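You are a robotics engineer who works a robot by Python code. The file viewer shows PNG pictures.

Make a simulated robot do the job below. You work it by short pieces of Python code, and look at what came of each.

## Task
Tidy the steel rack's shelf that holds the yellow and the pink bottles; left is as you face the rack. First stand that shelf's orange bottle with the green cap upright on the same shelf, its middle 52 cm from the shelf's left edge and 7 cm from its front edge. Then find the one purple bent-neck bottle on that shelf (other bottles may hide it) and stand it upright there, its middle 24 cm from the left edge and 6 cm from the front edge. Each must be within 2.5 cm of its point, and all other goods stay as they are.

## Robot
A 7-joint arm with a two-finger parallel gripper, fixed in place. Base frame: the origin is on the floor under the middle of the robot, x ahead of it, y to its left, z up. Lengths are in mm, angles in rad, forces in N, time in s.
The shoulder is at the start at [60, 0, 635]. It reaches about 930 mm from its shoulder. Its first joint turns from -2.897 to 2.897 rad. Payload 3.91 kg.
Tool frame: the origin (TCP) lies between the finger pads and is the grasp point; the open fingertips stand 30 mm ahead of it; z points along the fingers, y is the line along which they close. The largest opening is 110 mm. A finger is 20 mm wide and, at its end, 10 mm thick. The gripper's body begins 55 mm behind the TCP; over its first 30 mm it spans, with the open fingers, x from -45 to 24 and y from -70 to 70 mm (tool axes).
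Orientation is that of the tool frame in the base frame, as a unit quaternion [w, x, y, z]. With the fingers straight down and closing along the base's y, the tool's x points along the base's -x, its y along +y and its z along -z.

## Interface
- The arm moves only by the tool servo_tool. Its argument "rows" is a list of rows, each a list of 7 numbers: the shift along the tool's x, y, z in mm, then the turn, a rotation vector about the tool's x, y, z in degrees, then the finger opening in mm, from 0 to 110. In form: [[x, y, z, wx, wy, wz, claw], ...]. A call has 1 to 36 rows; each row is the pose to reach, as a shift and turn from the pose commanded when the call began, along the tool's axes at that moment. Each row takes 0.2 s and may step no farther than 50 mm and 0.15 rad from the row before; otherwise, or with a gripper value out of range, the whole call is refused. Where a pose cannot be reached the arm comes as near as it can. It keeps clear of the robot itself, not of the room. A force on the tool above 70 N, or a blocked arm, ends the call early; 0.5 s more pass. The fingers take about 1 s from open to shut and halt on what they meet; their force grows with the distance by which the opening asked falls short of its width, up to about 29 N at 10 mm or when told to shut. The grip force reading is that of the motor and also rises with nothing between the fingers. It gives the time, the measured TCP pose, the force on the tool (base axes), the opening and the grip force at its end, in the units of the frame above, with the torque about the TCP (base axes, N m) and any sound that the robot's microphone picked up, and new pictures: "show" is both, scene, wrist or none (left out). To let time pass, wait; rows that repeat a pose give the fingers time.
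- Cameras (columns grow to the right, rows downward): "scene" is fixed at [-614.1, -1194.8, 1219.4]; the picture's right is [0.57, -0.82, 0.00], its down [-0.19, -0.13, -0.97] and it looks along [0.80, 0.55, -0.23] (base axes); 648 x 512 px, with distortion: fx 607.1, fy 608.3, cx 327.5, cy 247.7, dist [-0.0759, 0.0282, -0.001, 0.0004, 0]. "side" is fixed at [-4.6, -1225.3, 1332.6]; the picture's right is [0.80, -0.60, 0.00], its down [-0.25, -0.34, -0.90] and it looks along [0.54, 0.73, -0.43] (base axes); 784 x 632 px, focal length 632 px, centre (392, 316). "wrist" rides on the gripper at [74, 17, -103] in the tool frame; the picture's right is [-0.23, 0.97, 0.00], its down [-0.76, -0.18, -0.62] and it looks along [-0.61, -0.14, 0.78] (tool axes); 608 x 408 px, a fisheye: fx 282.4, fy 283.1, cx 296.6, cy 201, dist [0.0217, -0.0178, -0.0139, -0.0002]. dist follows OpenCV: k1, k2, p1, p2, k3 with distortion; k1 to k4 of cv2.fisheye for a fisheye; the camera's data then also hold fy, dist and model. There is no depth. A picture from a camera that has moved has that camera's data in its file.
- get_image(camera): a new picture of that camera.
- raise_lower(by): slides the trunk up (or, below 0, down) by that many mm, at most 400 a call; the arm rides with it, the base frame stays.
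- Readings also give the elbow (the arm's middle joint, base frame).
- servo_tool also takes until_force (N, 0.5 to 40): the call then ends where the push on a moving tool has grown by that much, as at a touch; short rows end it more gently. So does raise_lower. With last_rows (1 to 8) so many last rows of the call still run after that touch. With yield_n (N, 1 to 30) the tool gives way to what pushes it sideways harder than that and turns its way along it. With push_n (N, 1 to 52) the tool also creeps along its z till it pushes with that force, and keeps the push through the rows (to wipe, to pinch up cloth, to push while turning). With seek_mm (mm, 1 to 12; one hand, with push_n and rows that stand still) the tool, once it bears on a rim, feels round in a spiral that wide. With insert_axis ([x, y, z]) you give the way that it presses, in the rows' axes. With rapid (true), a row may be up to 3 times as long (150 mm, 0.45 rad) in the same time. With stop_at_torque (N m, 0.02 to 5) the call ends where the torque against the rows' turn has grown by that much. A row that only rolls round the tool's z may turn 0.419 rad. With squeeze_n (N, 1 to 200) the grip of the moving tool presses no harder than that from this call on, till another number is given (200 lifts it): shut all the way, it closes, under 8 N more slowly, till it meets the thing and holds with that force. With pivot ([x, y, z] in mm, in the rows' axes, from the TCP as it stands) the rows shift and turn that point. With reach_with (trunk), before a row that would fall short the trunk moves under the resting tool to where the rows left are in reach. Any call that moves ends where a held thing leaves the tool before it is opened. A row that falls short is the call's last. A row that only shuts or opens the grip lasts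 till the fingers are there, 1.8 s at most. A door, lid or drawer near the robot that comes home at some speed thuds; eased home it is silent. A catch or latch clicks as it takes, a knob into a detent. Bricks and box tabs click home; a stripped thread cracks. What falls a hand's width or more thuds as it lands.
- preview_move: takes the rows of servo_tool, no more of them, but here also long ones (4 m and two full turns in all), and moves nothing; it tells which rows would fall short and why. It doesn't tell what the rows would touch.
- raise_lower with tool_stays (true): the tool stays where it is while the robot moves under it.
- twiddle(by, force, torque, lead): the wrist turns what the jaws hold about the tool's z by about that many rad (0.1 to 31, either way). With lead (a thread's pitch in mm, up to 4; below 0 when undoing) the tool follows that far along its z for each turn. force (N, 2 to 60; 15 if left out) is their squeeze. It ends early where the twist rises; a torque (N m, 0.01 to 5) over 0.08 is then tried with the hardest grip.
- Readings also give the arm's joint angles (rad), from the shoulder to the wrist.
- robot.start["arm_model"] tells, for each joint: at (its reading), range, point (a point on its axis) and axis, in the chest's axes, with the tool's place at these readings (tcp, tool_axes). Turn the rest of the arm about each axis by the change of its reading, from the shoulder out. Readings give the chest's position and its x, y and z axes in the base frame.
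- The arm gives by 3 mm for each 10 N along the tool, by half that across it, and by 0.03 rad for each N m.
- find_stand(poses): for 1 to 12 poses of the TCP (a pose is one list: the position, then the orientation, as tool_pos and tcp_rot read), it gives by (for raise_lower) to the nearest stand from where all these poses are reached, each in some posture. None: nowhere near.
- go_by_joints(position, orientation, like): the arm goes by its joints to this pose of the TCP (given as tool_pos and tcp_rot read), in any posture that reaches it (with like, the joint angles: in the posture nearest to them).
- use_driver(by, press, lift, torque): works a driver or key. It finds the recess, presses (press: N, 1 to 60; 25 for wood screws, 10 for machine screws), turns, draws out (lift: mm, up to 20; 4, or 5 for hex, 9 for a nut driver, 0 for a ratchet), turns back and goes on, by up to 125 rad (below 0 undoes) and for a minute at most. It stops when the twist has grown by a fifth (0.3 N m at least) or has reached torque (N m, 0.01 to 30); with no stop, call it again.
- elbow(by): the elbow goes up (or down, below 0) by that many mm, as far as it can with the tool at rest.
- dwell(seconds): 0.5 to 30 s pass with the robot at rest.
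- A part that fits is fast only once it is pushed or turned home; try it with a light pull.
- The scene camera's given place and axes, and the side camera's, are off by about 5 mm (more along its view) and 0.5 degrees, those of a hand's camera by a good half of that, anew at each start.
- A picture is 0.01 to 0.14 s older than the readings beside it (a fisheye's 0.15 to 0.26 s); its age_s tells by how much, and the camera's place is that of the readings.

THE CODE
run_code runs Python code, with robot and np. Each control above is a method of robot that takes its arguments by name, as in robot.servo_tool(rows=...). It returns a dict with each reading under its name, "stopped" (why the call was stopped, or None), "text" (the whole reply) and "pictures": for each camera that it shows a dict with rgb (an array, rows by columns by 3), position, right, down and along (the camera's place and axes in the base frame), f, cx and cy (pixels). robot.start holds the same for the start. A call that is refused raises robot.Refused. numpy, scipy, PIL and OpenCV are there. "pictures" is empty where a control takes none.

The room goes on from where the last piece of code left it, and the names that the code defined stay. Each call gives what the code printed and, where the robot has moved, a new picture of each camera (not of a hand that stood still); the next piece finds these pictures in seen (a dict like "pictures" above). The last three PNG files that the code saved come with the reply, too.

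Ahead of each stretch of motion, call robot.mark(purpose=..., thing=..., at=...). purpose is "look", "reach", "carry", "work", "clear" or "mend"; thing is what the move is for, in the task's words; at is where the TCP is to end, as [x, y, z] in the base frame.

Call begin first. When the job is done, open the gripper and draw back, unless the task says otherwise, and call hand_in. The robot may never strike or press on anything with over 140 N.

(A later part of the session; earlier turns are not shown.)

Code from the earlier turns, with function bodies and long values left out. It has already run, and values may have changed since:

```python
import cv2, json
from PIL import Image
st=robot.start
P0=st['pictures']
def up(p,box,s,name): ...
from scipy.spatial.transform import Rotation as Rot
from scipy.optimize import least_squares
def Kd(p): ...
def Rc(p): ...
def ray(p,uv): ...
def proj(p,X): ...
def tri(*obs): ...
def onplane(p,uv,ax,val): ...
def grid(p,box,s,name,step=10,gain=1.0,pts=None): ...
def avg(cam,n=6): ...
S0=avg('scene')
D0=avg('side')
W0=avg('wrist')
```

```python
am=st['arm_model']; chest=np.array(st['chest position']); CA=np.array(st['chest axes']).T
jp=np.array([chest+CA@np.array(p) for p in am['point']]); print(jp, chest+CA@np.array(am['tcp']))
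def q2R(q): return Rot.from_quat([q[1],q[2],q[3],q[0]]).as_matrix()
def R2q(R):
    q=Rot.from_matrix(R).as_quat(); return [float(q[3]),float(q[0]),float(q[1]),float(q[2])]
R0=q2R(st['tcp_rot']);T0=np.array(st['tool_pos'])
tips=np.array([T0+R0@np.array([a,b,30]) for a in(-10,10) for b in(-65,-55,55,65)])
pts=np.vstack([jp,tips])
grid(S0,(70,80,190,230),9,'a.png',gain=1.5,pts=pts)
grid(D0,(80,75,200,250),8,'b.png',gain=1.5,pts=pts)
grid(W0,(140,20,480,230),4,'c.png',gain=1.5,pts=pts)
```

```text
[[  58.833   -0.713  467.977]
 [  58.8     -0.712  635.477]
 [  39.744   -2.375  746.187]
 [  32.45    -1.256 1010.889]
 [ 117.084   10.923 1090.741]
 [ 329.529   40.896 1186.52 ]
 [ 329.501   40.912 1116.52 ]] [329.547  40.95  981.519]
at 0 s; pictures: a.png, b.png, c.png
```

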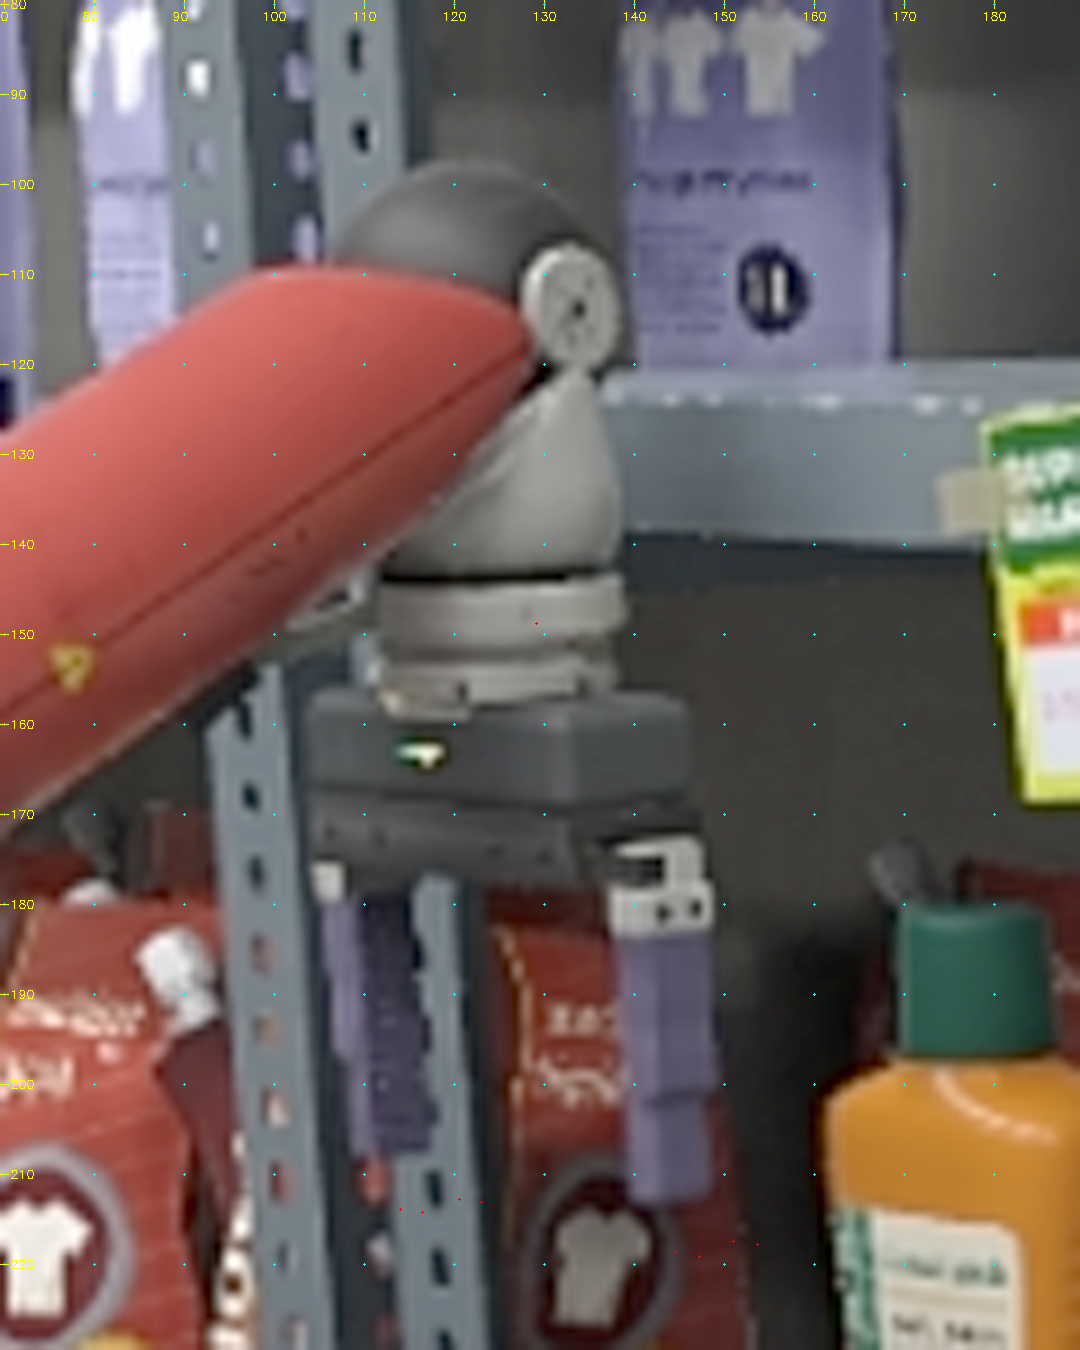

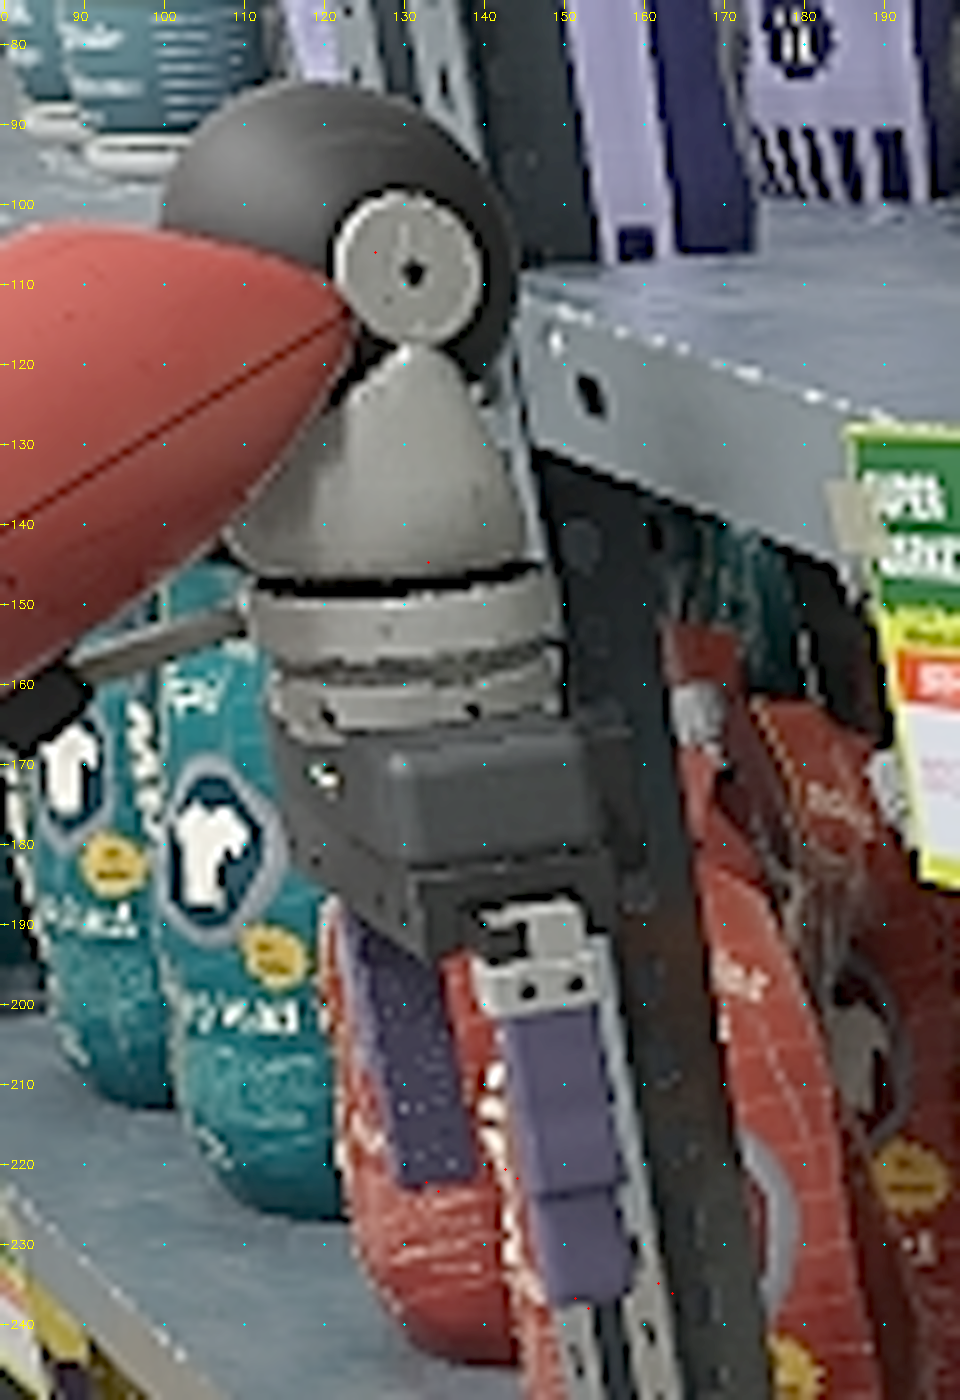

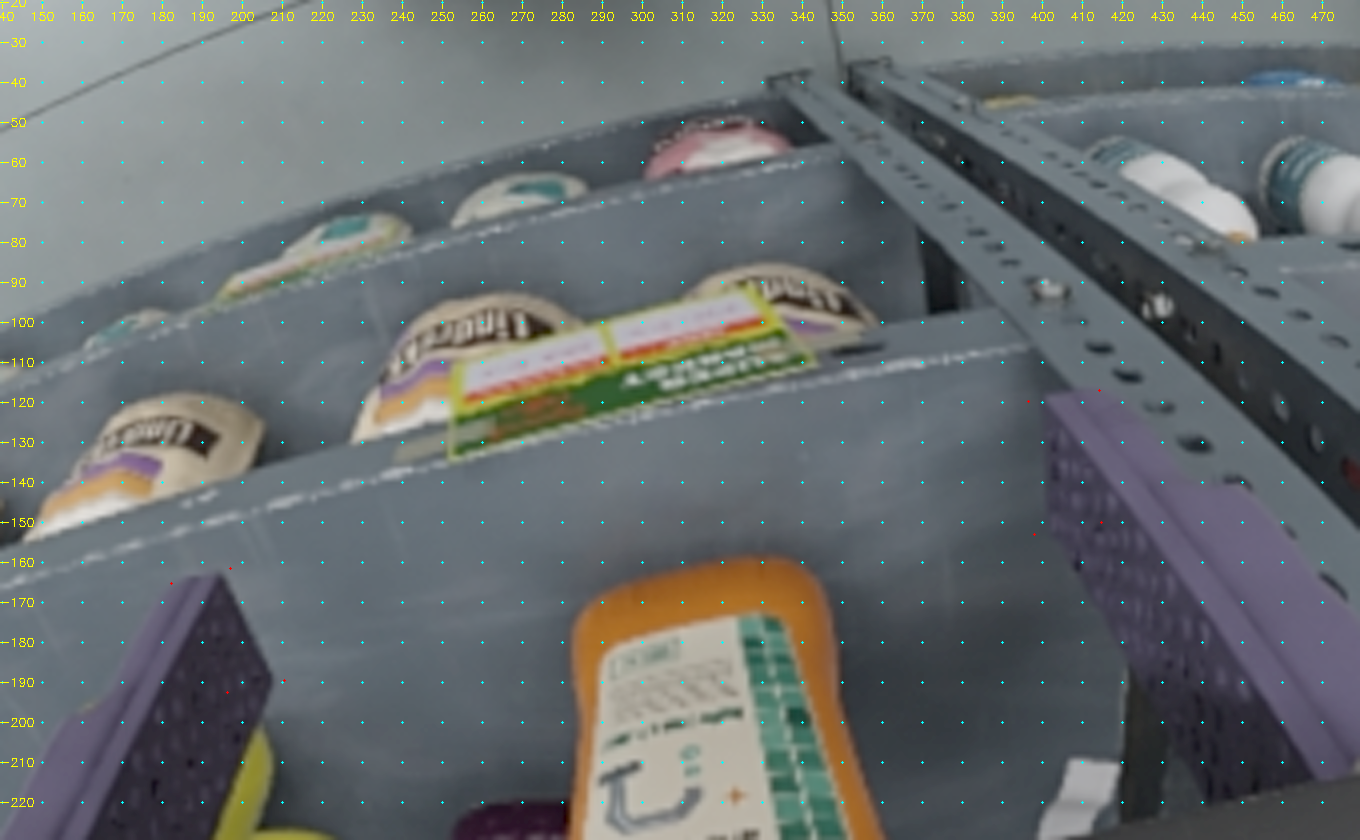

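```python
def corr(p,c):
    q=dict(p); R=Rc(p); U,_,Vt=np.linalg.svd(R); R=U@Vt
    q['position']=np.array(p['position'])+R@c[:3]; R2=R@Rot.from_rotvec(np.radians(c[3:6])).as_matrix()
    q['right'],q['down'],q['along']=R2.T; return q
IM={'S0':(S0,0),'D0':(D0,1),'W0':(W0,2)}
F={
't1TL':dict(S0=(144.5,285.7),D0=(184.7,313),W0=(343.7,110.7)),
't1TR':dict(S0=(175.5,288.3),D0=(205.5,326.5),W0=(251.5,134.7)),
't1BR':dict(S0=(180.7,325.2),D0=(213.5,369.7),W0=(252.5,109.3)),
't1BL':dict(S0=(149.5,321.7),D0=(192.5,354),W0=(328,90)),
'slotL':dict(S0=(141,287.7),D0=(183,314),W0=(354,106.7)),
'chip':dict(S0=(205,306.5),D0=(227,357),W0=(189.5,143.8)),
't2TL':dict(S0=(279.8,317.5),D0=(283.7,400.5)),
't2TR':dict(S0=(326,330.3),D0=(322.5,437),W0=(52,197.5)),
't2BR':dict(S0=(324,373),D0=(323.3,485.5)),
't2BL':dict(S0=(279.3,357),D0=(286.5,446),W0=(107,156.5)),
'slotR':dict(S0=(476.8,376),D0=(471.3,583.3)),
'slotUR':dict(S0=(492.8,147.5),D0=(495.5,250.5)),
'boltUR':dict(S0=(534,152),D0=(552.5,279.8)),
'ttBR':dict(S0=(221.5,165.5),D0=(222,190)),
'ttBL':dict(S0=(183.3,168.7),D0=(194.5,184)),
'ttTL':dict(S0=(178.4,126.4),D0=(185,127.7)),
'ocap':dict(S0=(177.3,180.5),D0=(217.3,190.3)),
'y1':dict(S0=(240.8,199),D0=(268.3,228.8)),
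'y2':dict(S0=(260.2,194),D0=(305.3,219.5)),
'y3':dict(S0=(284.5,190.5),D0=(346,213.8)),
'ptip':dict(S0=(231,185),D0=(279,201)),
'p1':dict(S0=(338.5,191),D0=(352,246.5)),
'p4':dict(S0=(416,198),D0=(438.5,282.5)),
'j6cap':dict(S0=(133.7,113.7),D0=(131.2,108.5)),
'scr1':dict(S0=(143.2,181),D0=(145.5,198.3)),
'scr2':dict(S0=(146.7,180.4),D0=(151.5,197.3)),
'led':dict(S0=(113.9,163),D0=(119,170.5),W0=(307,387.7)),
}
tl=lambda v:T0+R0@np.array(v,float)
KN=[('S0',tl((10,-64,30)),(141.7,213.3),1),('S0',tl((-10,-64,30)),(148.5,212.2),1),('S0',tl((10,55,30)),(111,208.3),1),('S0',tl((-10,55,30)),(117.8,207.2),1),
('D0',tl((10,-64,30)),(149,237.8),1),('D0',tl((-10,-64,30)),(158.6,236.2),1),('D0',tl((10,55,30)),(130.2,223.2),1),('D0',tl((-10,55,30)),(139.6,221.8),1),
('W0',tl((10,-55,30)),(194.3,162.7),1),('W0',tl((-10,-55,30)),(207.7,189.5),1),('W0',tl((10,55,30)),(401,118.7),1),('W0',tl((-10,55,30)),(402,152),1)]
EDGE=[('S0',(138,280.5)),('S0',(205,297.8)),('S0',(265,313.2)),('S0',(360,337.5)),('S0',(450,359.7)),('S0',(505,373.3)),
('D0',(180,305)),('D0',(218,339.7)),('D0',(256,374.2)),('D0',(372,481)),('D0',(440,543)),('D0',(503,600.5)),
('W0',(365,110)),('W0',(395,106.3)),('W0',(240,137.5)),('W0',(210,145.7)),('W0',(120,173.2)),('W0',(87,185)),('W0',(40,204)),('W0',(20,213))]
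# shelf front edge: x = x0 + k*y, z = z0
def BA(verbose=True):
    names=list(F)
    X0=np.concatenate([tri(*[(IM[k][0],uv) for k,uv in F[n].items()])[0] for n in names])
    x0=np.concatenate([np.zeros(18),[393,0,750],X0])
    def res(x,det=False):
        C=x[:18].reshape(3,6); e=x[18:21]; X=x[21:].reshape(-1,3)
        cams={k:corr(p,C[i]) for k,(p,i) in IM.items()}
        r=[];lab=[]
        for i,s in enumerate((1,1,.6)):
            r+=list(C[i]/(s*np.array([4,4,8,.4,.4,.4]))); lab+=['prior%d'%i]*6
        for n,Xn in zip(names,X):
            for k,uv in F[n].items():
                r+=list((proj(cams[k],Xn)[0]-uv)/.6); lab+=[n+k]*2
            if n in('slotL','slotR','slotUR','chip'): r.append((Xn[0]-e[0]-e[1]*Xn[1]/1000)/1.); lab.append(n+'pl')
        for k,Xk,uv,s in KN: r+=list((proj(cams[k],Xk)[0]-uv)/s); lab+=['kn'+k]*2
        for k,uv in EDGE:
            o,v=ray(cams[k],uv); a=np.array([e[0],0,e[2]]); d=np.array([e[1]/1000,1,0]); n=np.cross(a-o,d); n/=np.linalg.norm(n)
            r.append(n@v*cams[k]['f']/.6); lab.append('edge'+k)
        r=np.nan_to_num(np.array(r))
        return (r,lab) if det else r
    s=least_squares(res,x0,loss='soft_l1')
    C=s.x[:18].reshape(3,6);e=s.x[18:21];X=dict(zip(names,s.x[21:].reshape(-1,3)))
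    if verbose:
        print(C,e); r,lab=res(s.x,True); print('rms',r.std(),[(l,round(a,1)) for l,a in zip(lab,r) if abs(a)>1.8])
        cov=np.linalg.inv(s.jac.T@s.jac); sd=np.sqrt(np.diag(cov)); print('sd e',sd[18:21])
        for i,n in enumerate(names): print(n,X[n].round(1),sd[21+3*i:24+3*i].round(1))
    return C,e,X
C,E,X=BA()
S=corr(S0,C[0]);D=corr(D0,C[1]);W=corr(W0,C[2])
zs=E[2]
for nm,p,uv in [('left edge',W,(421,188)),('left edge',W,(420,205)),('left edge',D,(175,292.5)),('left edge',D,(200,286)),('left edge',D,(210,283.7)),('left edge',S,(155,265.5)),('left edge',S,(165,262.7)),('left',S,(205,252.5)),
   ('right edge',D,(557,604)),('right edge',D,(630,549)),('right',S,(535,367)),('right',S,(572,325)),('back',S,(480,295)),('back',D,(620,408))]:
    print(nm,onplane(p,uv,2,zs))
```

```text
[[ 0.679  0.843  5.581 -0.467  0.374 -0.162]
 [ 2.924 -1.851  4.123 -0.112  0.137  0.062]
 [ 0.093 -0.805  4.928 -0.098 -0.116  0.102]] [401.662  -2.516 738.126]
rms 0.4096135896578463 []
sd e [1.192 2.984 1.801]
t1TL [400.   89.7 728.7] [1.3 1.3 1.9]
t1TR [400.3 -34.1 743.5] [1.2 1.1 1.7]
t1BR [399.  -46.6 645. ] [1.7 1.5 2.2]
t1BL [399.3  78.8 628.1] [1.5 1.6 2.3]
slotL [400.7 105.2 719.9] [1.2 1.4 1.9]
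chip [ 400.9 -137.8  715.7] [1.4 1.5 1.8]
t2TL [ 402.2 -376.2  736.8] [2.7 3.5 2.5]
t2TR [ 403.2 -502.2  733.7] [2.1 2.8 2.1]
t2BR [ 402.6 -497.3  633.4] [2.9 3.5 3.1]
t2BL [ 400.1 -374.5  640.4] [2.  2.4 2.3]
slotR [ 404.  -842.6  719.2] [3.  3.9 2.3]
slotUR [ 403.6 -842.6 1139.8] [2.9 3.9 1.9]
boltUR [ 396.4 -915.3 1136.4] [3.7 4.3 2.2]
ttBR [ 400.4 -213.5 1069.7] [2.5 4.  1.5]
ttBL [ 399.7  -86.7 1055.1] [2.6 4.5 1.6]
ttTL [ 399.6  -77.  1154.3] [2.6 4.5 1.5]
ocap [ 488.6   35.4 1006.4] [3.2 5.2 1.8]
y1 [ 491.  -187.   978.3] [3.  4.2 1.8]
y2 [ 573.5 -179.3  979.5] [3.5 4.5 1.9]
y3 [ 658.4 -192.1  979.1] [4.2 4.8 2.1]
ptip [569.5 -81.8 995.4] [3.5 4.9 1.9]
p1 [ 485.9 -476.4 1024.7] [3.3 4.  2. ]
p4 [ 500.2 -655.8 1023.1] [3.4 3.8 1.9]
j6cap [ 335.2    4.2 1183.9] [2.4 4.8 1.5]
scr1 [ 324.8  -28.4 1028.5] [2.2 4.3 1.4]
scr2 [ 336.1  -27.4 1028.5] [2.2 4.4 1.5]
led [ 305.5   51.1 1067.4] [1.5 0.7 0.8]
left edge [544.612 194.71  738.126]
left edge [580.288 194.692 738.126]
left edge [416.647 195.924 738.126]
left edge [479.639 199.04  738.126]
left edge [504.938 198.477 738.126]
left edge [530.311 199.39  738.126]
left edge [569.044 199.623 738.126]
left [728.352 191.23  738.126]
right edge [ 448.899 -932.737  738.126]
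right edge [ 584.876 -933.462  738.126]
right [ 461.613 -932.935  738.126]
right [ 727.228 -939.72   738.126]
back [ 815.894 -692.943  738.126]
back [ 842.797 -737.685  738.126]
at 0 s; pictures: none, as the robot has not moved
```

```python
grid(S0,(150,170,270,300),10,'a.png',gain=1.5,step=5)
grid(D0,(195,180,335,320),9,'b.png',gain=1.5,step=5)
grid(D0,(40,120,180,250),8,'c.png',gain=1.8)
# orange label features
print('tap spout/base',tri((S,(180.3,245.3)),(D,(219.8,271.3)),(W,(294.5,212.5))))
print('label BR',tri((S,(183,267.3)),(D,(224.3,297.5)),(W,(290.5,182))))
print('label BL',tri((S,(167.3,264.3)),(D,(213,288.5)),(W,(334.5,173))))
print('star',tri((S,(170.3,236.7)),(D,(211,258.5)),(W,(323.3,218.3))))
print('purple label bottom',tri((S,(218,258.7)),(W,(273,241))))
for uv in [(254,224),(260,221),(270,219.7),(280,220)]: print(onplane(W,uv,2,zs+2))
for uv in [(215,272.5),(219,275.3),(224,276.5)]: print(onplane(S,uv,2,zs+2))
```

```text
tap spout/base (array([462.851,   9.412, 839.306]), [0.6, 0.4, 0.5])
label BR (array([462.731,   3.696, 779.526]), [0.7, 1.0, 1.5])
label BL (array([460.688,  62.043, 780.414]), [1.2, 2.1, 1.0])
star (array([459.035,  41.63 , 859.843]), [0.6, 0.3, 0.5])
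purple label bottom (array([548.618, -44.096, 792.332]), [0.1, 0.1])
[555.125 -82.486 740.126]
[550.891 -70.549 740.126]
[551.781 -53.625 740.126]
[556.06  -37.893 740.126]
[574.922  -3.89  740.126]
[561.09  -32.891 740.126]
[560.567 -52.464 740.126]
at 0 s; pictures: a.png, b.png, c.png
```

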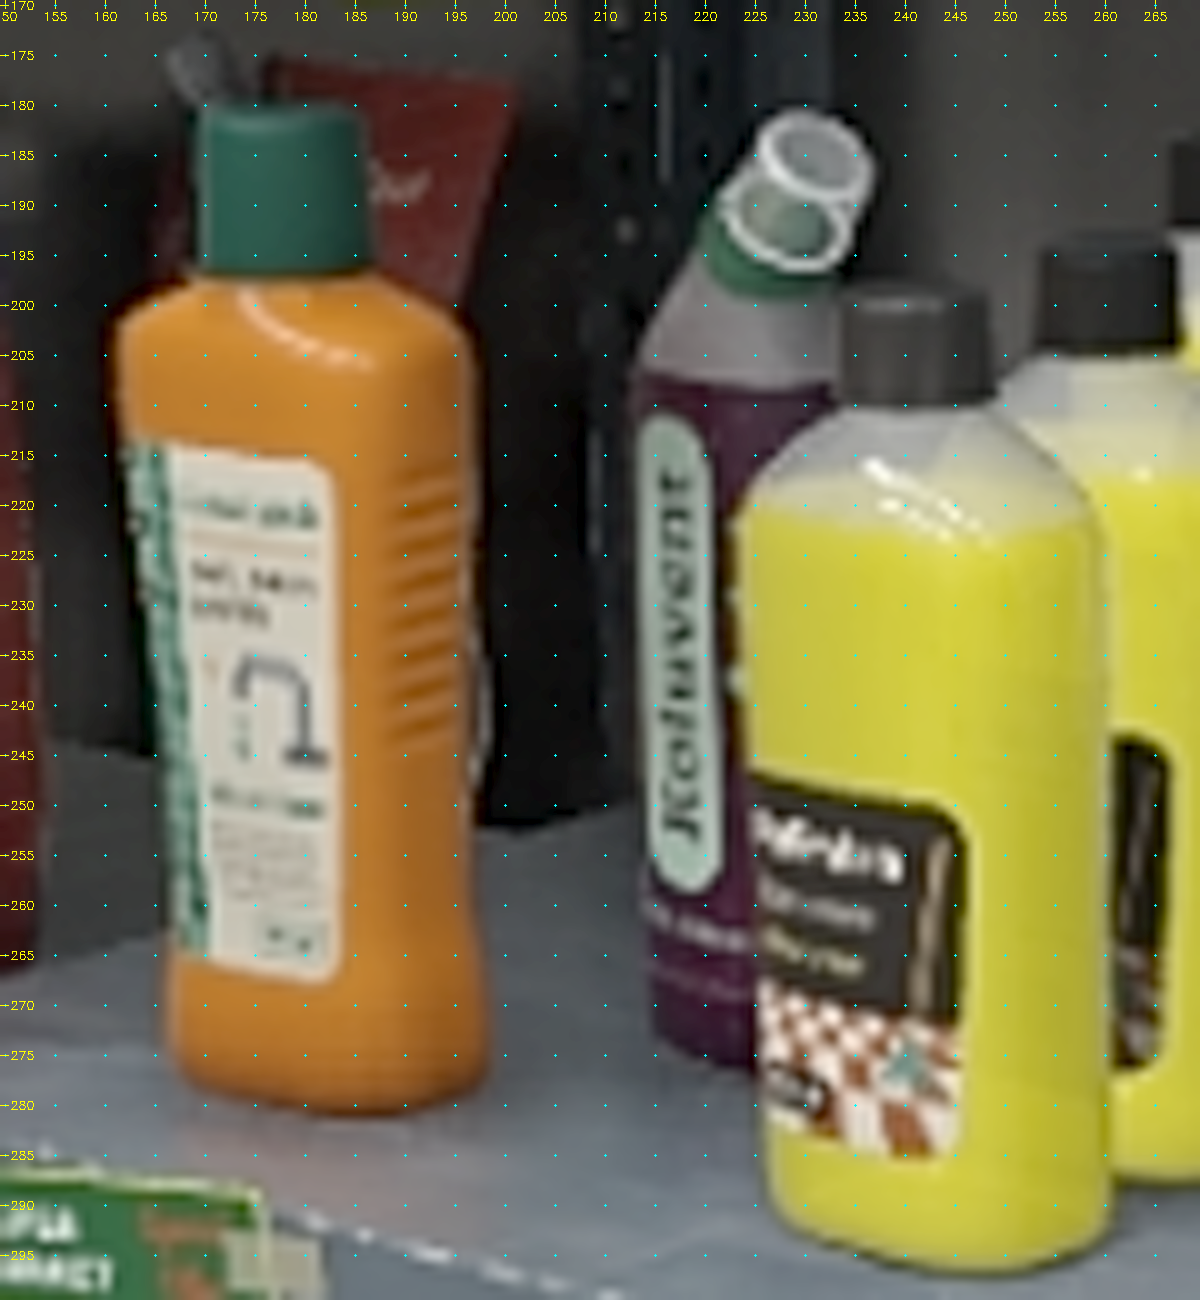

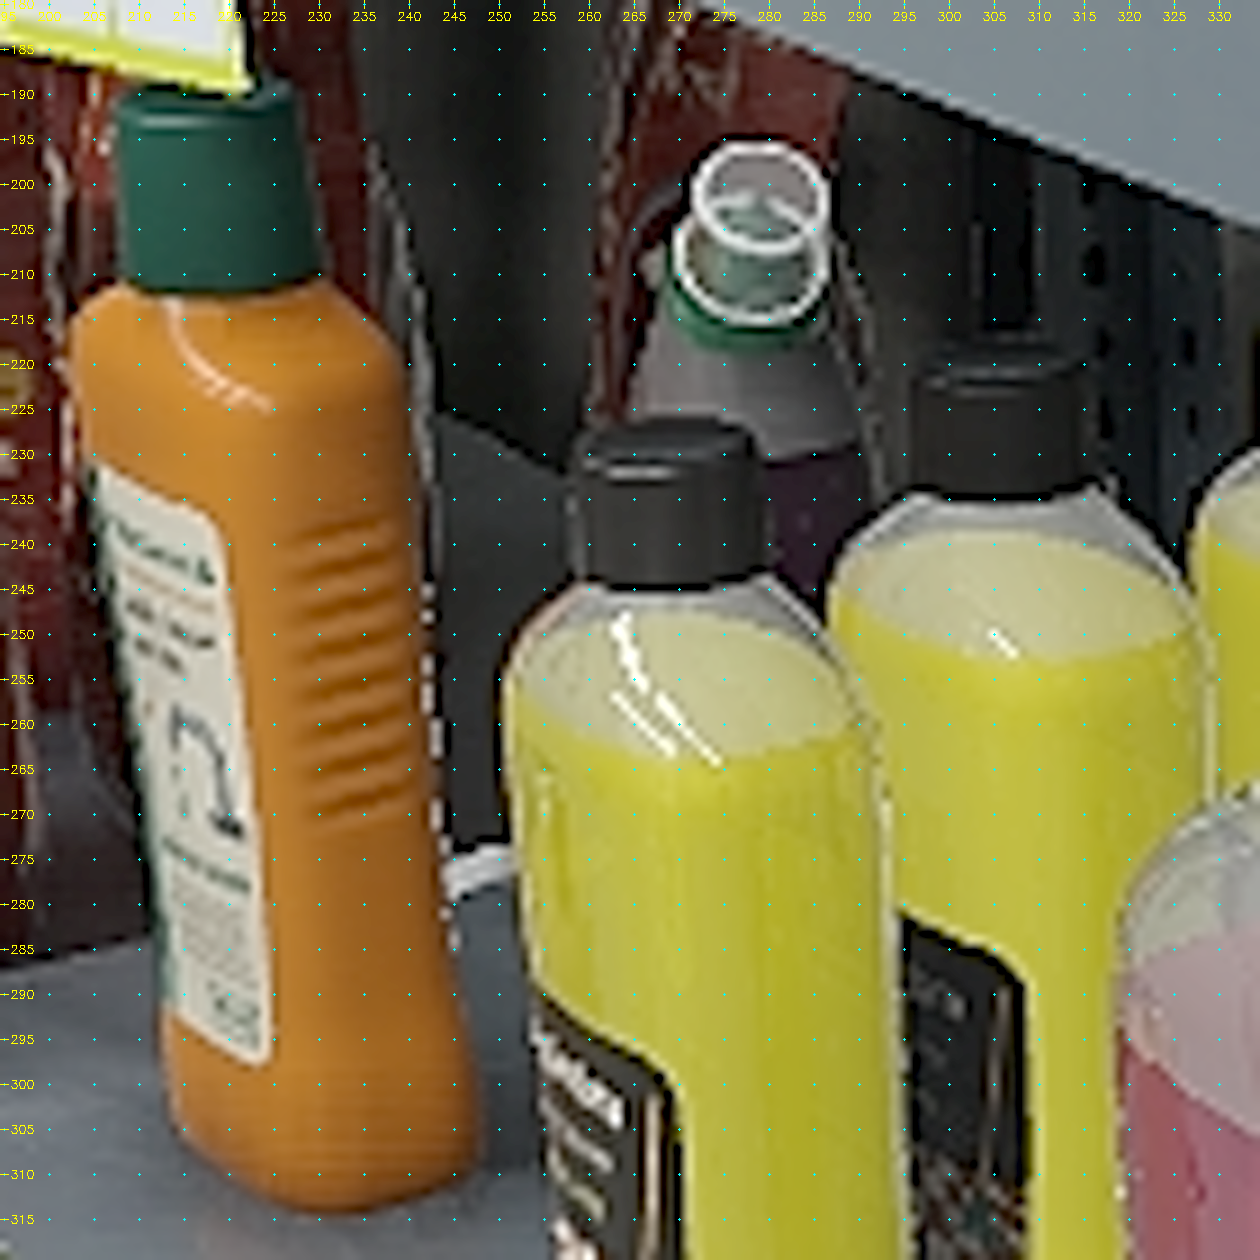

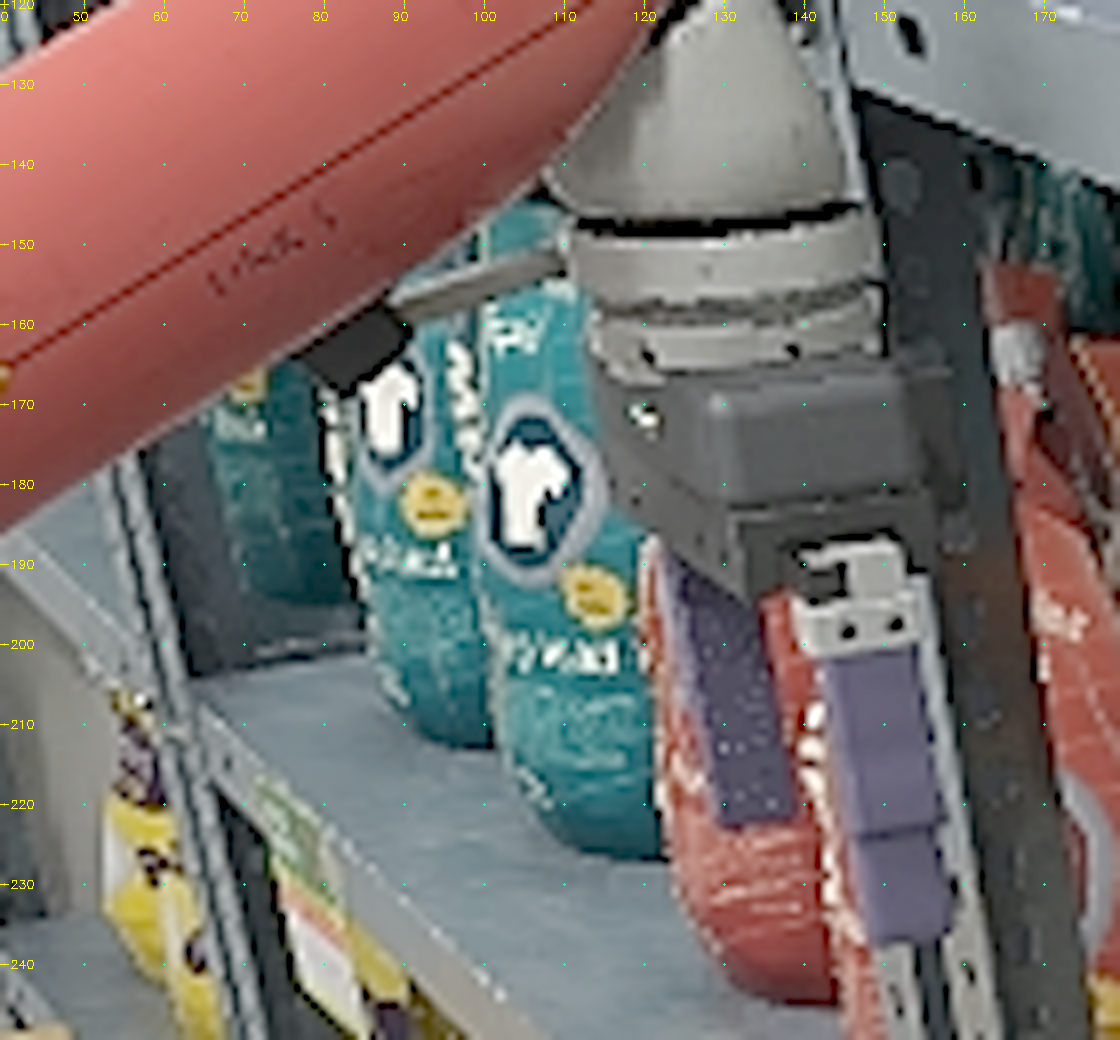

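```python
for uv in [(348.7,183),(349.7,198),(355,215),(363,237),(282.5,182),(284,200),(282.5,222),(279,250)]: print(uv,onplane(W,uv,0,484))
print('ribs',onplane(S,(192,217.5),1,-8),onplane(S,(192,243),1,-5),onplane(D,(233,238),1,-8),onplane(D,(234,269),1,-5))
print('purple right',onplane(W,(252,230),0,565),onplane(W,(248,254),0,565))
print('yellow2 left',onplane(W,(232,246),0,580),onplane(W,(229.5,258),0,580))
print('yellow1 left',onplane(W,(208,212),0,500),onplane(W,(193,262),0,500))
print('purple liquid level',onplane(S,(226,208.3),0,560))
AT=np.array(am['at']);AP=np.array(am['point']);AX=np.array(am['axis']);AX/=np.linalg.norm(AX,axis=1)[:,None];RNG=np.array(am['range'])
def fk(q,ch=chest):
    R=np.eye(3);t=np.zeros(3);pts=[]
    for i in range(7):
        pts.append(R@AP[i]+t)
        Ri=Rot.from_rotvec(AX[i]*(q[i]-AT[i])).as_matrix()
        t=t+R@(AP[i]-Ri@AP[i]);R=R@Ri
    return ch+CA@(R@np.array(am['tcp'])+t),CA@R@np.array(am['tool_axes']).T,ch+np.array(pts)@CA.T
def ik(p,R,q0,ch=chest,w=.02):
    def r(q):
        a,B,_=fk(q,ch); return np.concatenate([(a-p)/100,Rot.from_matrix(B@R.T).as_rotvec()*3,w*(q-q0)])
    s=least_squares(r,np.clip(q0,RNG[:,0]+1e-3,RNG[:,1]-1e-3),bounds=(RNG[:,0],RNG[:,1]))
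    return s.x,np.linalg.norm(s.fun[:6])*100
def ori(pitch,yaw=0,roll=0):
    # pitch: degrees below the horizontal; roll 0: camera under the hand
    B=np.array([[0,0,1.],[0,1,0],[-1,0,0]])
    return Rot.from_euler('z',yaw,degrees=True).as_matrix()@Rot.from_euler('y',pitch,degrees=True).as_matrix()@B@Rot.from_euler('z',roll,degrees=True).as_matrix()
print(ori(90),R0)
for pitch in (0,15):
    q=AT.copy()
    way=[((330,43,981),90),((335,40,930),55),((370,36,895),pitch),((488,35,895),pitch),((410,20,910),pitch),((410,-100,910),pitch),((410,-324,910),pitch),((471,-324,895),pitch),((390,-324,895),pitch),((390,-50,870),pitch),((575,-50,870),pitch),((461,-44,870),pitch),((380,-44,870),pitch)]
    print('pitch',pitch)
    for (a,pa),(b,pb) in zip(way,way[1:]):
        for s in np.linspace(0,1,6)[1:]:
            q,e=ik(np.array(a)*(1-s)+np.array(b)*s,ori(pa*(1-s)+pb*s),q)
        print(b,q.round(2),round(e,1),fk(q)[2][3].round(0))
```

```text
(348.7, 183) [484.     78.09  773.362]
(349.7, 198) [484.     74.767 804.736]
(355, 215) [484.     76.353 837.018]
(363, 237) [484.     79.509 873.151]
(282.5, 182) [484.    -14.278 741.165]
(284, 200) [484.    -10.346 784.324]
(282.5, 222) [484.    -10.627 827.135]
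(279, 250) [484.    -12.839 871.92 ]
ribs [494.082  -8.    911.404] [492.387  -5.    841.877] [493.518  -8.    912.761] [489.163  -5.    843.308]
purple right [565.    -89.127 743.018] [565.    -89.233 795.991]
yellow2 left [ 580.    -129.276  758.555] [ 580.    -129.073  785.411]
yellow1 left [ 500.    -138.212  757.805] [ 500.    -134.989  858.07 ]
purple liquid level [560.    -69.914 932.873]
[[-1.  0.  0.]
 [ 0.  1.  0.]
 [-0.  0. -1.]] [[-1.     0.     0.   ]
 [ 0.     1.    -0.002]
 [-0.    -0.002 -1.   ]]
pitch 0
(335, 40, 930) [-0.09 -0.55  0.07  1.87 -0.06  1.22  0.16] 0.0 [-104.  -12.  975.]
(370, 36, 895) [ 0.16 -0.81  0.21  2.55 -0.1  -0.19  0.24] 0.0 [-182.   46.  921.]
(488, 35, 895) [ 0.34 -0.42  0.36  2.36 -0.03 -0.4   0.17] 0.0 [-51.  53. 992.]
(410, 20, 910) [ 0.15 -0.67  0.15  2.47 -0.14 -0.24  0.23] 0.0 [-140.   36.  953.]
(410, -100, 910) [-0.27 -0.69 -0.48  2.42 -0.49 -0.21  0.19] 0.0 [-140.  -75.  946.]
(410, -324, 910) [-0.9  -1.15 -1.04  2.02 -0.8   0.24 -0.14] 0.0 [-124. -282.  806.]
(471, -324, 895) [-1.03 -1.04 -1.19  1.96 -0.82  0.1  -0.11] 0.0 [ -75. -289.  837.]
(390, -324, 895) [-0.85 -1.2  -1.03  2.07 -0.81  0.25 -0.16] 0.0 [-143. -279.  789.]
(390, -50, 870) [-0.13 -0.71 -0.26  2.57 -0.25 -0.29  0.07] 6.8 [-153.  -39.  944.]
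(575, -50, 870) [-0.2  -0.11 -0.33  2.21 -0.25 -0.54  0.18] 0.0 [  54.  -14. 1012.]
(461, -44, 870) [-0.14 -0.46 -0.25  2.47 -0.2  -0.46  0.07] 0.0 [-71. -28. 988.]
(380, -44, 870) [-0.12 -0.74 -0.23  2.57 -0.22 -0.24  0.05] 11.5 [-164.  -37.  937.]
pitch 15
(335, 40, 930) [-0.09 -0.55  0.07  1.87 -0.06  1.22  0.16] 0.0 [-104.  -12.  975.]
(370, 36, 895) [ 0.04 -0.77  0.14  2.4  -0.14  0.21  0.24] 0.0 [-175.   15.  930.]
(488, 35, 895) [ 0.18 -0.42  0.23  2.22 -0.15  0.02  0.25] 0.0 [-55.  29. 993.]
(410, 20, 910) [ 0.02 -0.64  0.07  2.31 -0.15  0.17  0.21] 0.0 [-135.    6.  958.]
(410, -100, 910) [-0.34 -0.69 -0.46  2.27 -0.24  0.2  -0.05] 0.0 [-135.  -86.  947.]
(410, -324, 910) [-0.82 -0.92 -1.07  1.89 -0.37  0.48 -0.42] 0.0 [-112. -233.  877.]
(471, -324, 895) [-0.99 -0.85 -1.21  1.84 -0.39  0.37 -0.41] 0.0 [ -62. -248.  893.]
(390, -324, 895) [-0.77 -0.97 -1.06  1.94 -0.38  0.47 -0.44] 0.0 [-132. -231.  864.]
(390, -50, 870) [-0.16 -0.72 -0.24  2.44 -0.17  0.1   0.01] 0.0 [-155.  -44.  942.]
(575, -50, 870) [-0.59 -0.18 -0.65  2.08 -0.25 -0.1   0.13] 0.0 [  40.  -41. 1009.]
(461, -44, 870) [-0.2  -0.49 -0.27  2.33 -0.18 -0.02  0.05] 0.0 [-79. -39. 983.]
(380, -44, 870) [-0.14 -0.75 -0.21  2.45 -0.18  0.12  0.04] 0.0 [-165.  -40.  935.]
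at 0 s; pictures: none, as the robot has not moved
```

```python
from scipy.spatial.transform import Slerp
last=st
def cur(): return np.array(last['tool_pos'],float),q2R(last['tcp_rot'])
def torows(poses,base=None):
    p0,Rb=base or cur()
    return [[*map(float,Rb.T@(np.array(p)-p0)),*map(float,np.degrees(Rot.from_matrix(Rb.T@R).as_rotvec())),float(w)] for p,R,w in poses]
def ease(n,a=.25):
    t=np.linspace(0,1,1001); v=np.minimum(1,np.minimum(t,1-t)/a); v=np.sin(v*np.pi/2); s=np.cumsum(v); s/=s[-1]
    return np.interp(np.arange(1,n+1)/n,t,s)
def bez(P,s):
    P=[np.array(p,float) for p in P]
    while len(P)>1: P=[a*(1-s)+b*s for a,b in zip(P,P[1:])]
    return P[0]
def rounded(P,rs):
    P=[np.array(p,float) for p in P]; out=[P[0]]
    for a,b,c,r in zip(P,P[1:],P[2:],rs):
        u=(a-b)/np.linalg.norm(a-b);v=(c-b)/np.linalg.norm(c-b)
        out+=[bez([b+u*r,b,b+v*r],s) for s in np.linspace(0,1,15)]
    out=np.array(out+[P[-1]]); L=np.r_[0,np.cumsum(np.linalg.norm(np.diff(out,axis=0),axis=1))]
    return (lambda s:np.array([np.interp(s*L[-1],L,out[:,i]) for i in range(3)])),L[-1]
def slerp(Ra,Rb,s): return Slerp([0,1],Rot.from_matrix([Ra,Rb]))(float(np.clip(s,0,1))).as_matrix()
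def go(poses,**k):
    global last
    last=robot.servo_tool(rows=torows(poses),**k); print(last['text']); return last
PITCH=8
RG=ori(PITCH)
p,R=cur()
app=[(bez([p,(325,40,915),(345,33,893),(418,33,890)],s),slerp(R,RG,s/0.93),110) for s in ease(15)]
rows=np.array(torows(app)); print(rows.round(1)); print(np.abs(np.diff(rows,axis=0)).max(0))
rest=[((486,33,888),RG,110),((486,33,905),RG,110),((410,10,905),RG,110),((405,-100,905),RG,110),((405,-324,905),RG,110),((471,-324,888),RG,110),((390,-324,888),RG,110),((385,-50,885),RG,110),((575,-50,870),RG,110),((461,-44,870),RG,110),((375,-44,890),RG,110)]
print(robot.preview_move(rows=torows(app+rest))['text'])
```

```text
[[  0.3  -0.2   3.3  -0.   -1.5   0.  110. ]
 [  0.8  -0.7  12.3  -0.   -5.7   0.  110. ]
 [  0.8  -1.6  24.3  -0.  -11.9   0.  110. ]
 [ -0.2  -2.7  36.7  -0.  -19.    0.  110. ]
 [ -2.5  -3.8  47.8  -0.  -26.2   0.  110. ]
 [ -6.1  -4.9  57.3  -0.  -33.4   0.  110. ]
 [-11.2  -6.1  65.5  -0.  -40.5   0.  110. ]
 [-17.8  -7.1  72.4  -0.1 -47.7   0.  110. ]
 [-25.9  -8.1  78.1  -0.1 -54.9   0.1 110. ]
 [-35.8  -9.   82.6  -0.1 -62.1   0.1 110. ]
 [-47.5  -9.7  86.1  -0.1 -69.3   0.1 110. ]
 [-60.9 -10.2  88.6  -0.1 -76.4   0.1 110. ]
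 [-74.  -10.4  90.1  -0.1 -82.    0.1 110. ]
 [-83.8 -10.5  90.8  -0.1 -82.    0.1 110. ]
 [-87.4 -10.5  90.9  -0.1 -82.    0.1 110. ]]
[13.368  1.141 12.389  0.008  7.183  0.007  0.   ]
every row is in reach
at 0 s; pictures: scene, wrist, side
```

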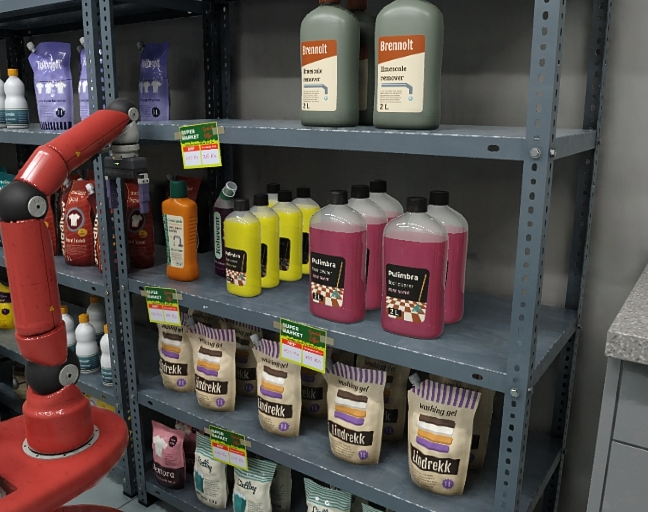

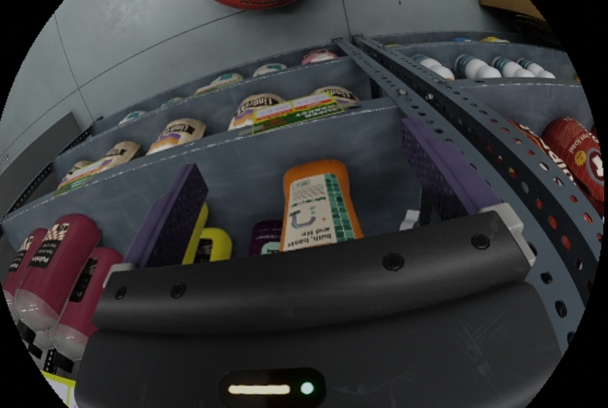

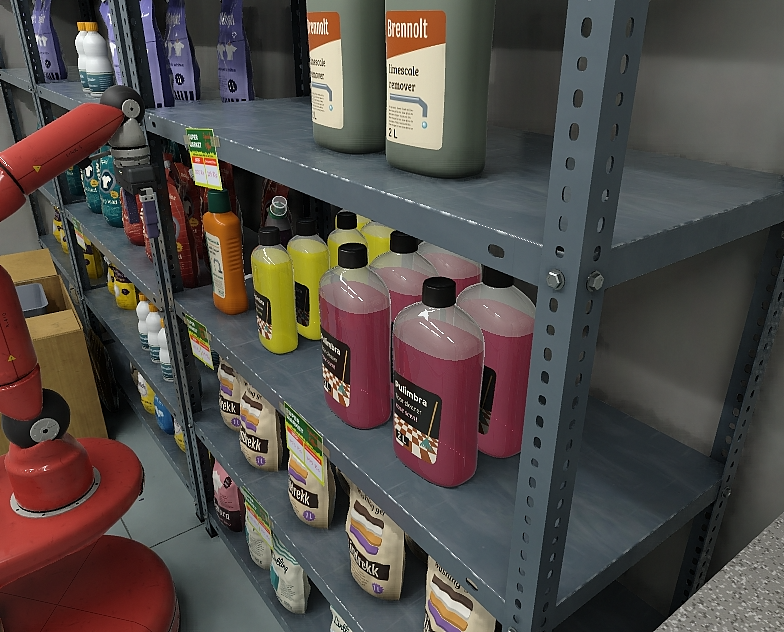

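```python
robot.mark(purpose="reach",thing="orange bottle with the green cap",at=[486,33,888])
r=go(app)
```

```text
time: 4.0
tool_pos: [417.1, 31.1, 890.5]
tcp_rot: [0.656, 0.0, 0.755, -0.002]
wrist_force: [-1.0, -0.9, -0.1]
moment: [-0.01, 0.01, -0.02]
width: 109.8
grasp_force: 0.1
joint angles: [0.14, -0.641, 0.176, 2.424, -0.143, -0.082, 0.246]
elbow: [-131.6, 30.5, 958.5]
joints allow a turn about the tool's z of: [4.363, -1.92]
trunk travel left (down, up): [-190.0, 0.0]
chest position: [-0.3, 0.8, 635.2]
chest axes: [[1.0, 0.0, 0.0006], [0.0, 1.0, -0.0013], [-0.0006, 0.0013, 1.0]]
at 4 s; pictures: scene, wrist, side
```

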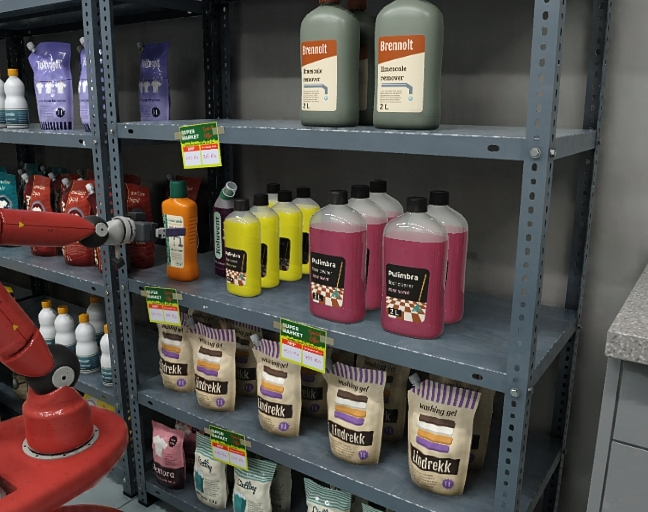

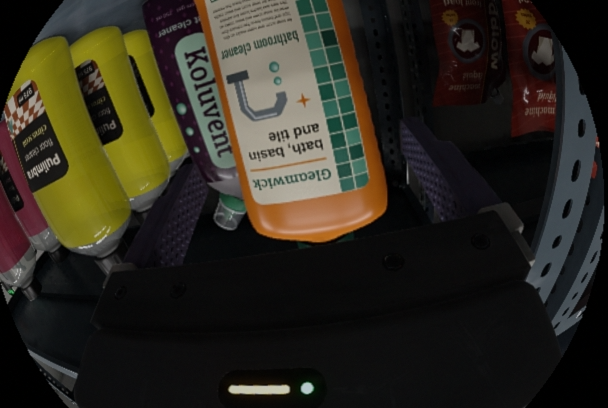

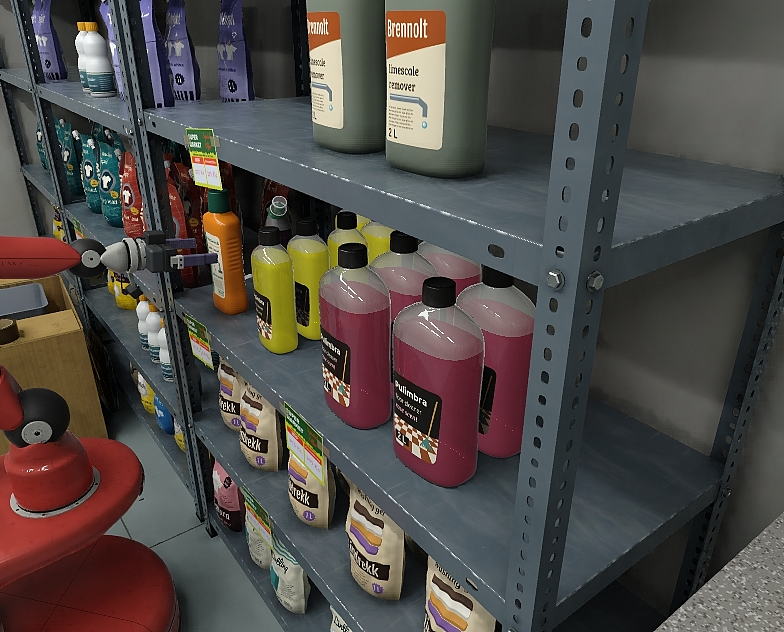

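```python
W1r=avg('wrist');W1=corr(W1r,C[2]);D1r=avg('side');S1r=avg('scene');D1=corr(D1r,C[1]);S1=corr(S1r,C[0])
T1,R1=cur()
def sup(cx,cy,a,b,z,yaw=0,n=3.5,N=80):
    t=np.linspace(0,2*np.pi,N); x=a*np.sign(np.cos(t))*abs(np.cos(t))**(2/n); y=b*np.sign(np.sin(t))*abs(np.sin(t))**(2/n)
    c,s=np.cos(np.radians(yaw)),np.sin(np.radians(yaw))
    return np.stack([cx+c*x-s*y,cy+s*x+c*y,np.full(N,z)],1)
def tipsof(T,R): return np.array([T+R@np.array([a,b,30]) for a in(-10,10) for b in(-65,-55,55,65)])
pts=np.vstack([sup(486,33,27,44,890),tipsof(T1,R1)])
grid(W1,(130,0,440,270),5,'a.png',gain=1.8,pts=pts)
grid(D1,(120,190,280,320),8,'b.png',gain=1.5,pts=pts)
grid(S1,(100,170,240,290),8,'c.png',gain=1.5,pts=pts)
```

```text
at 4 s; pictures: a.png, b.png, c.png
```

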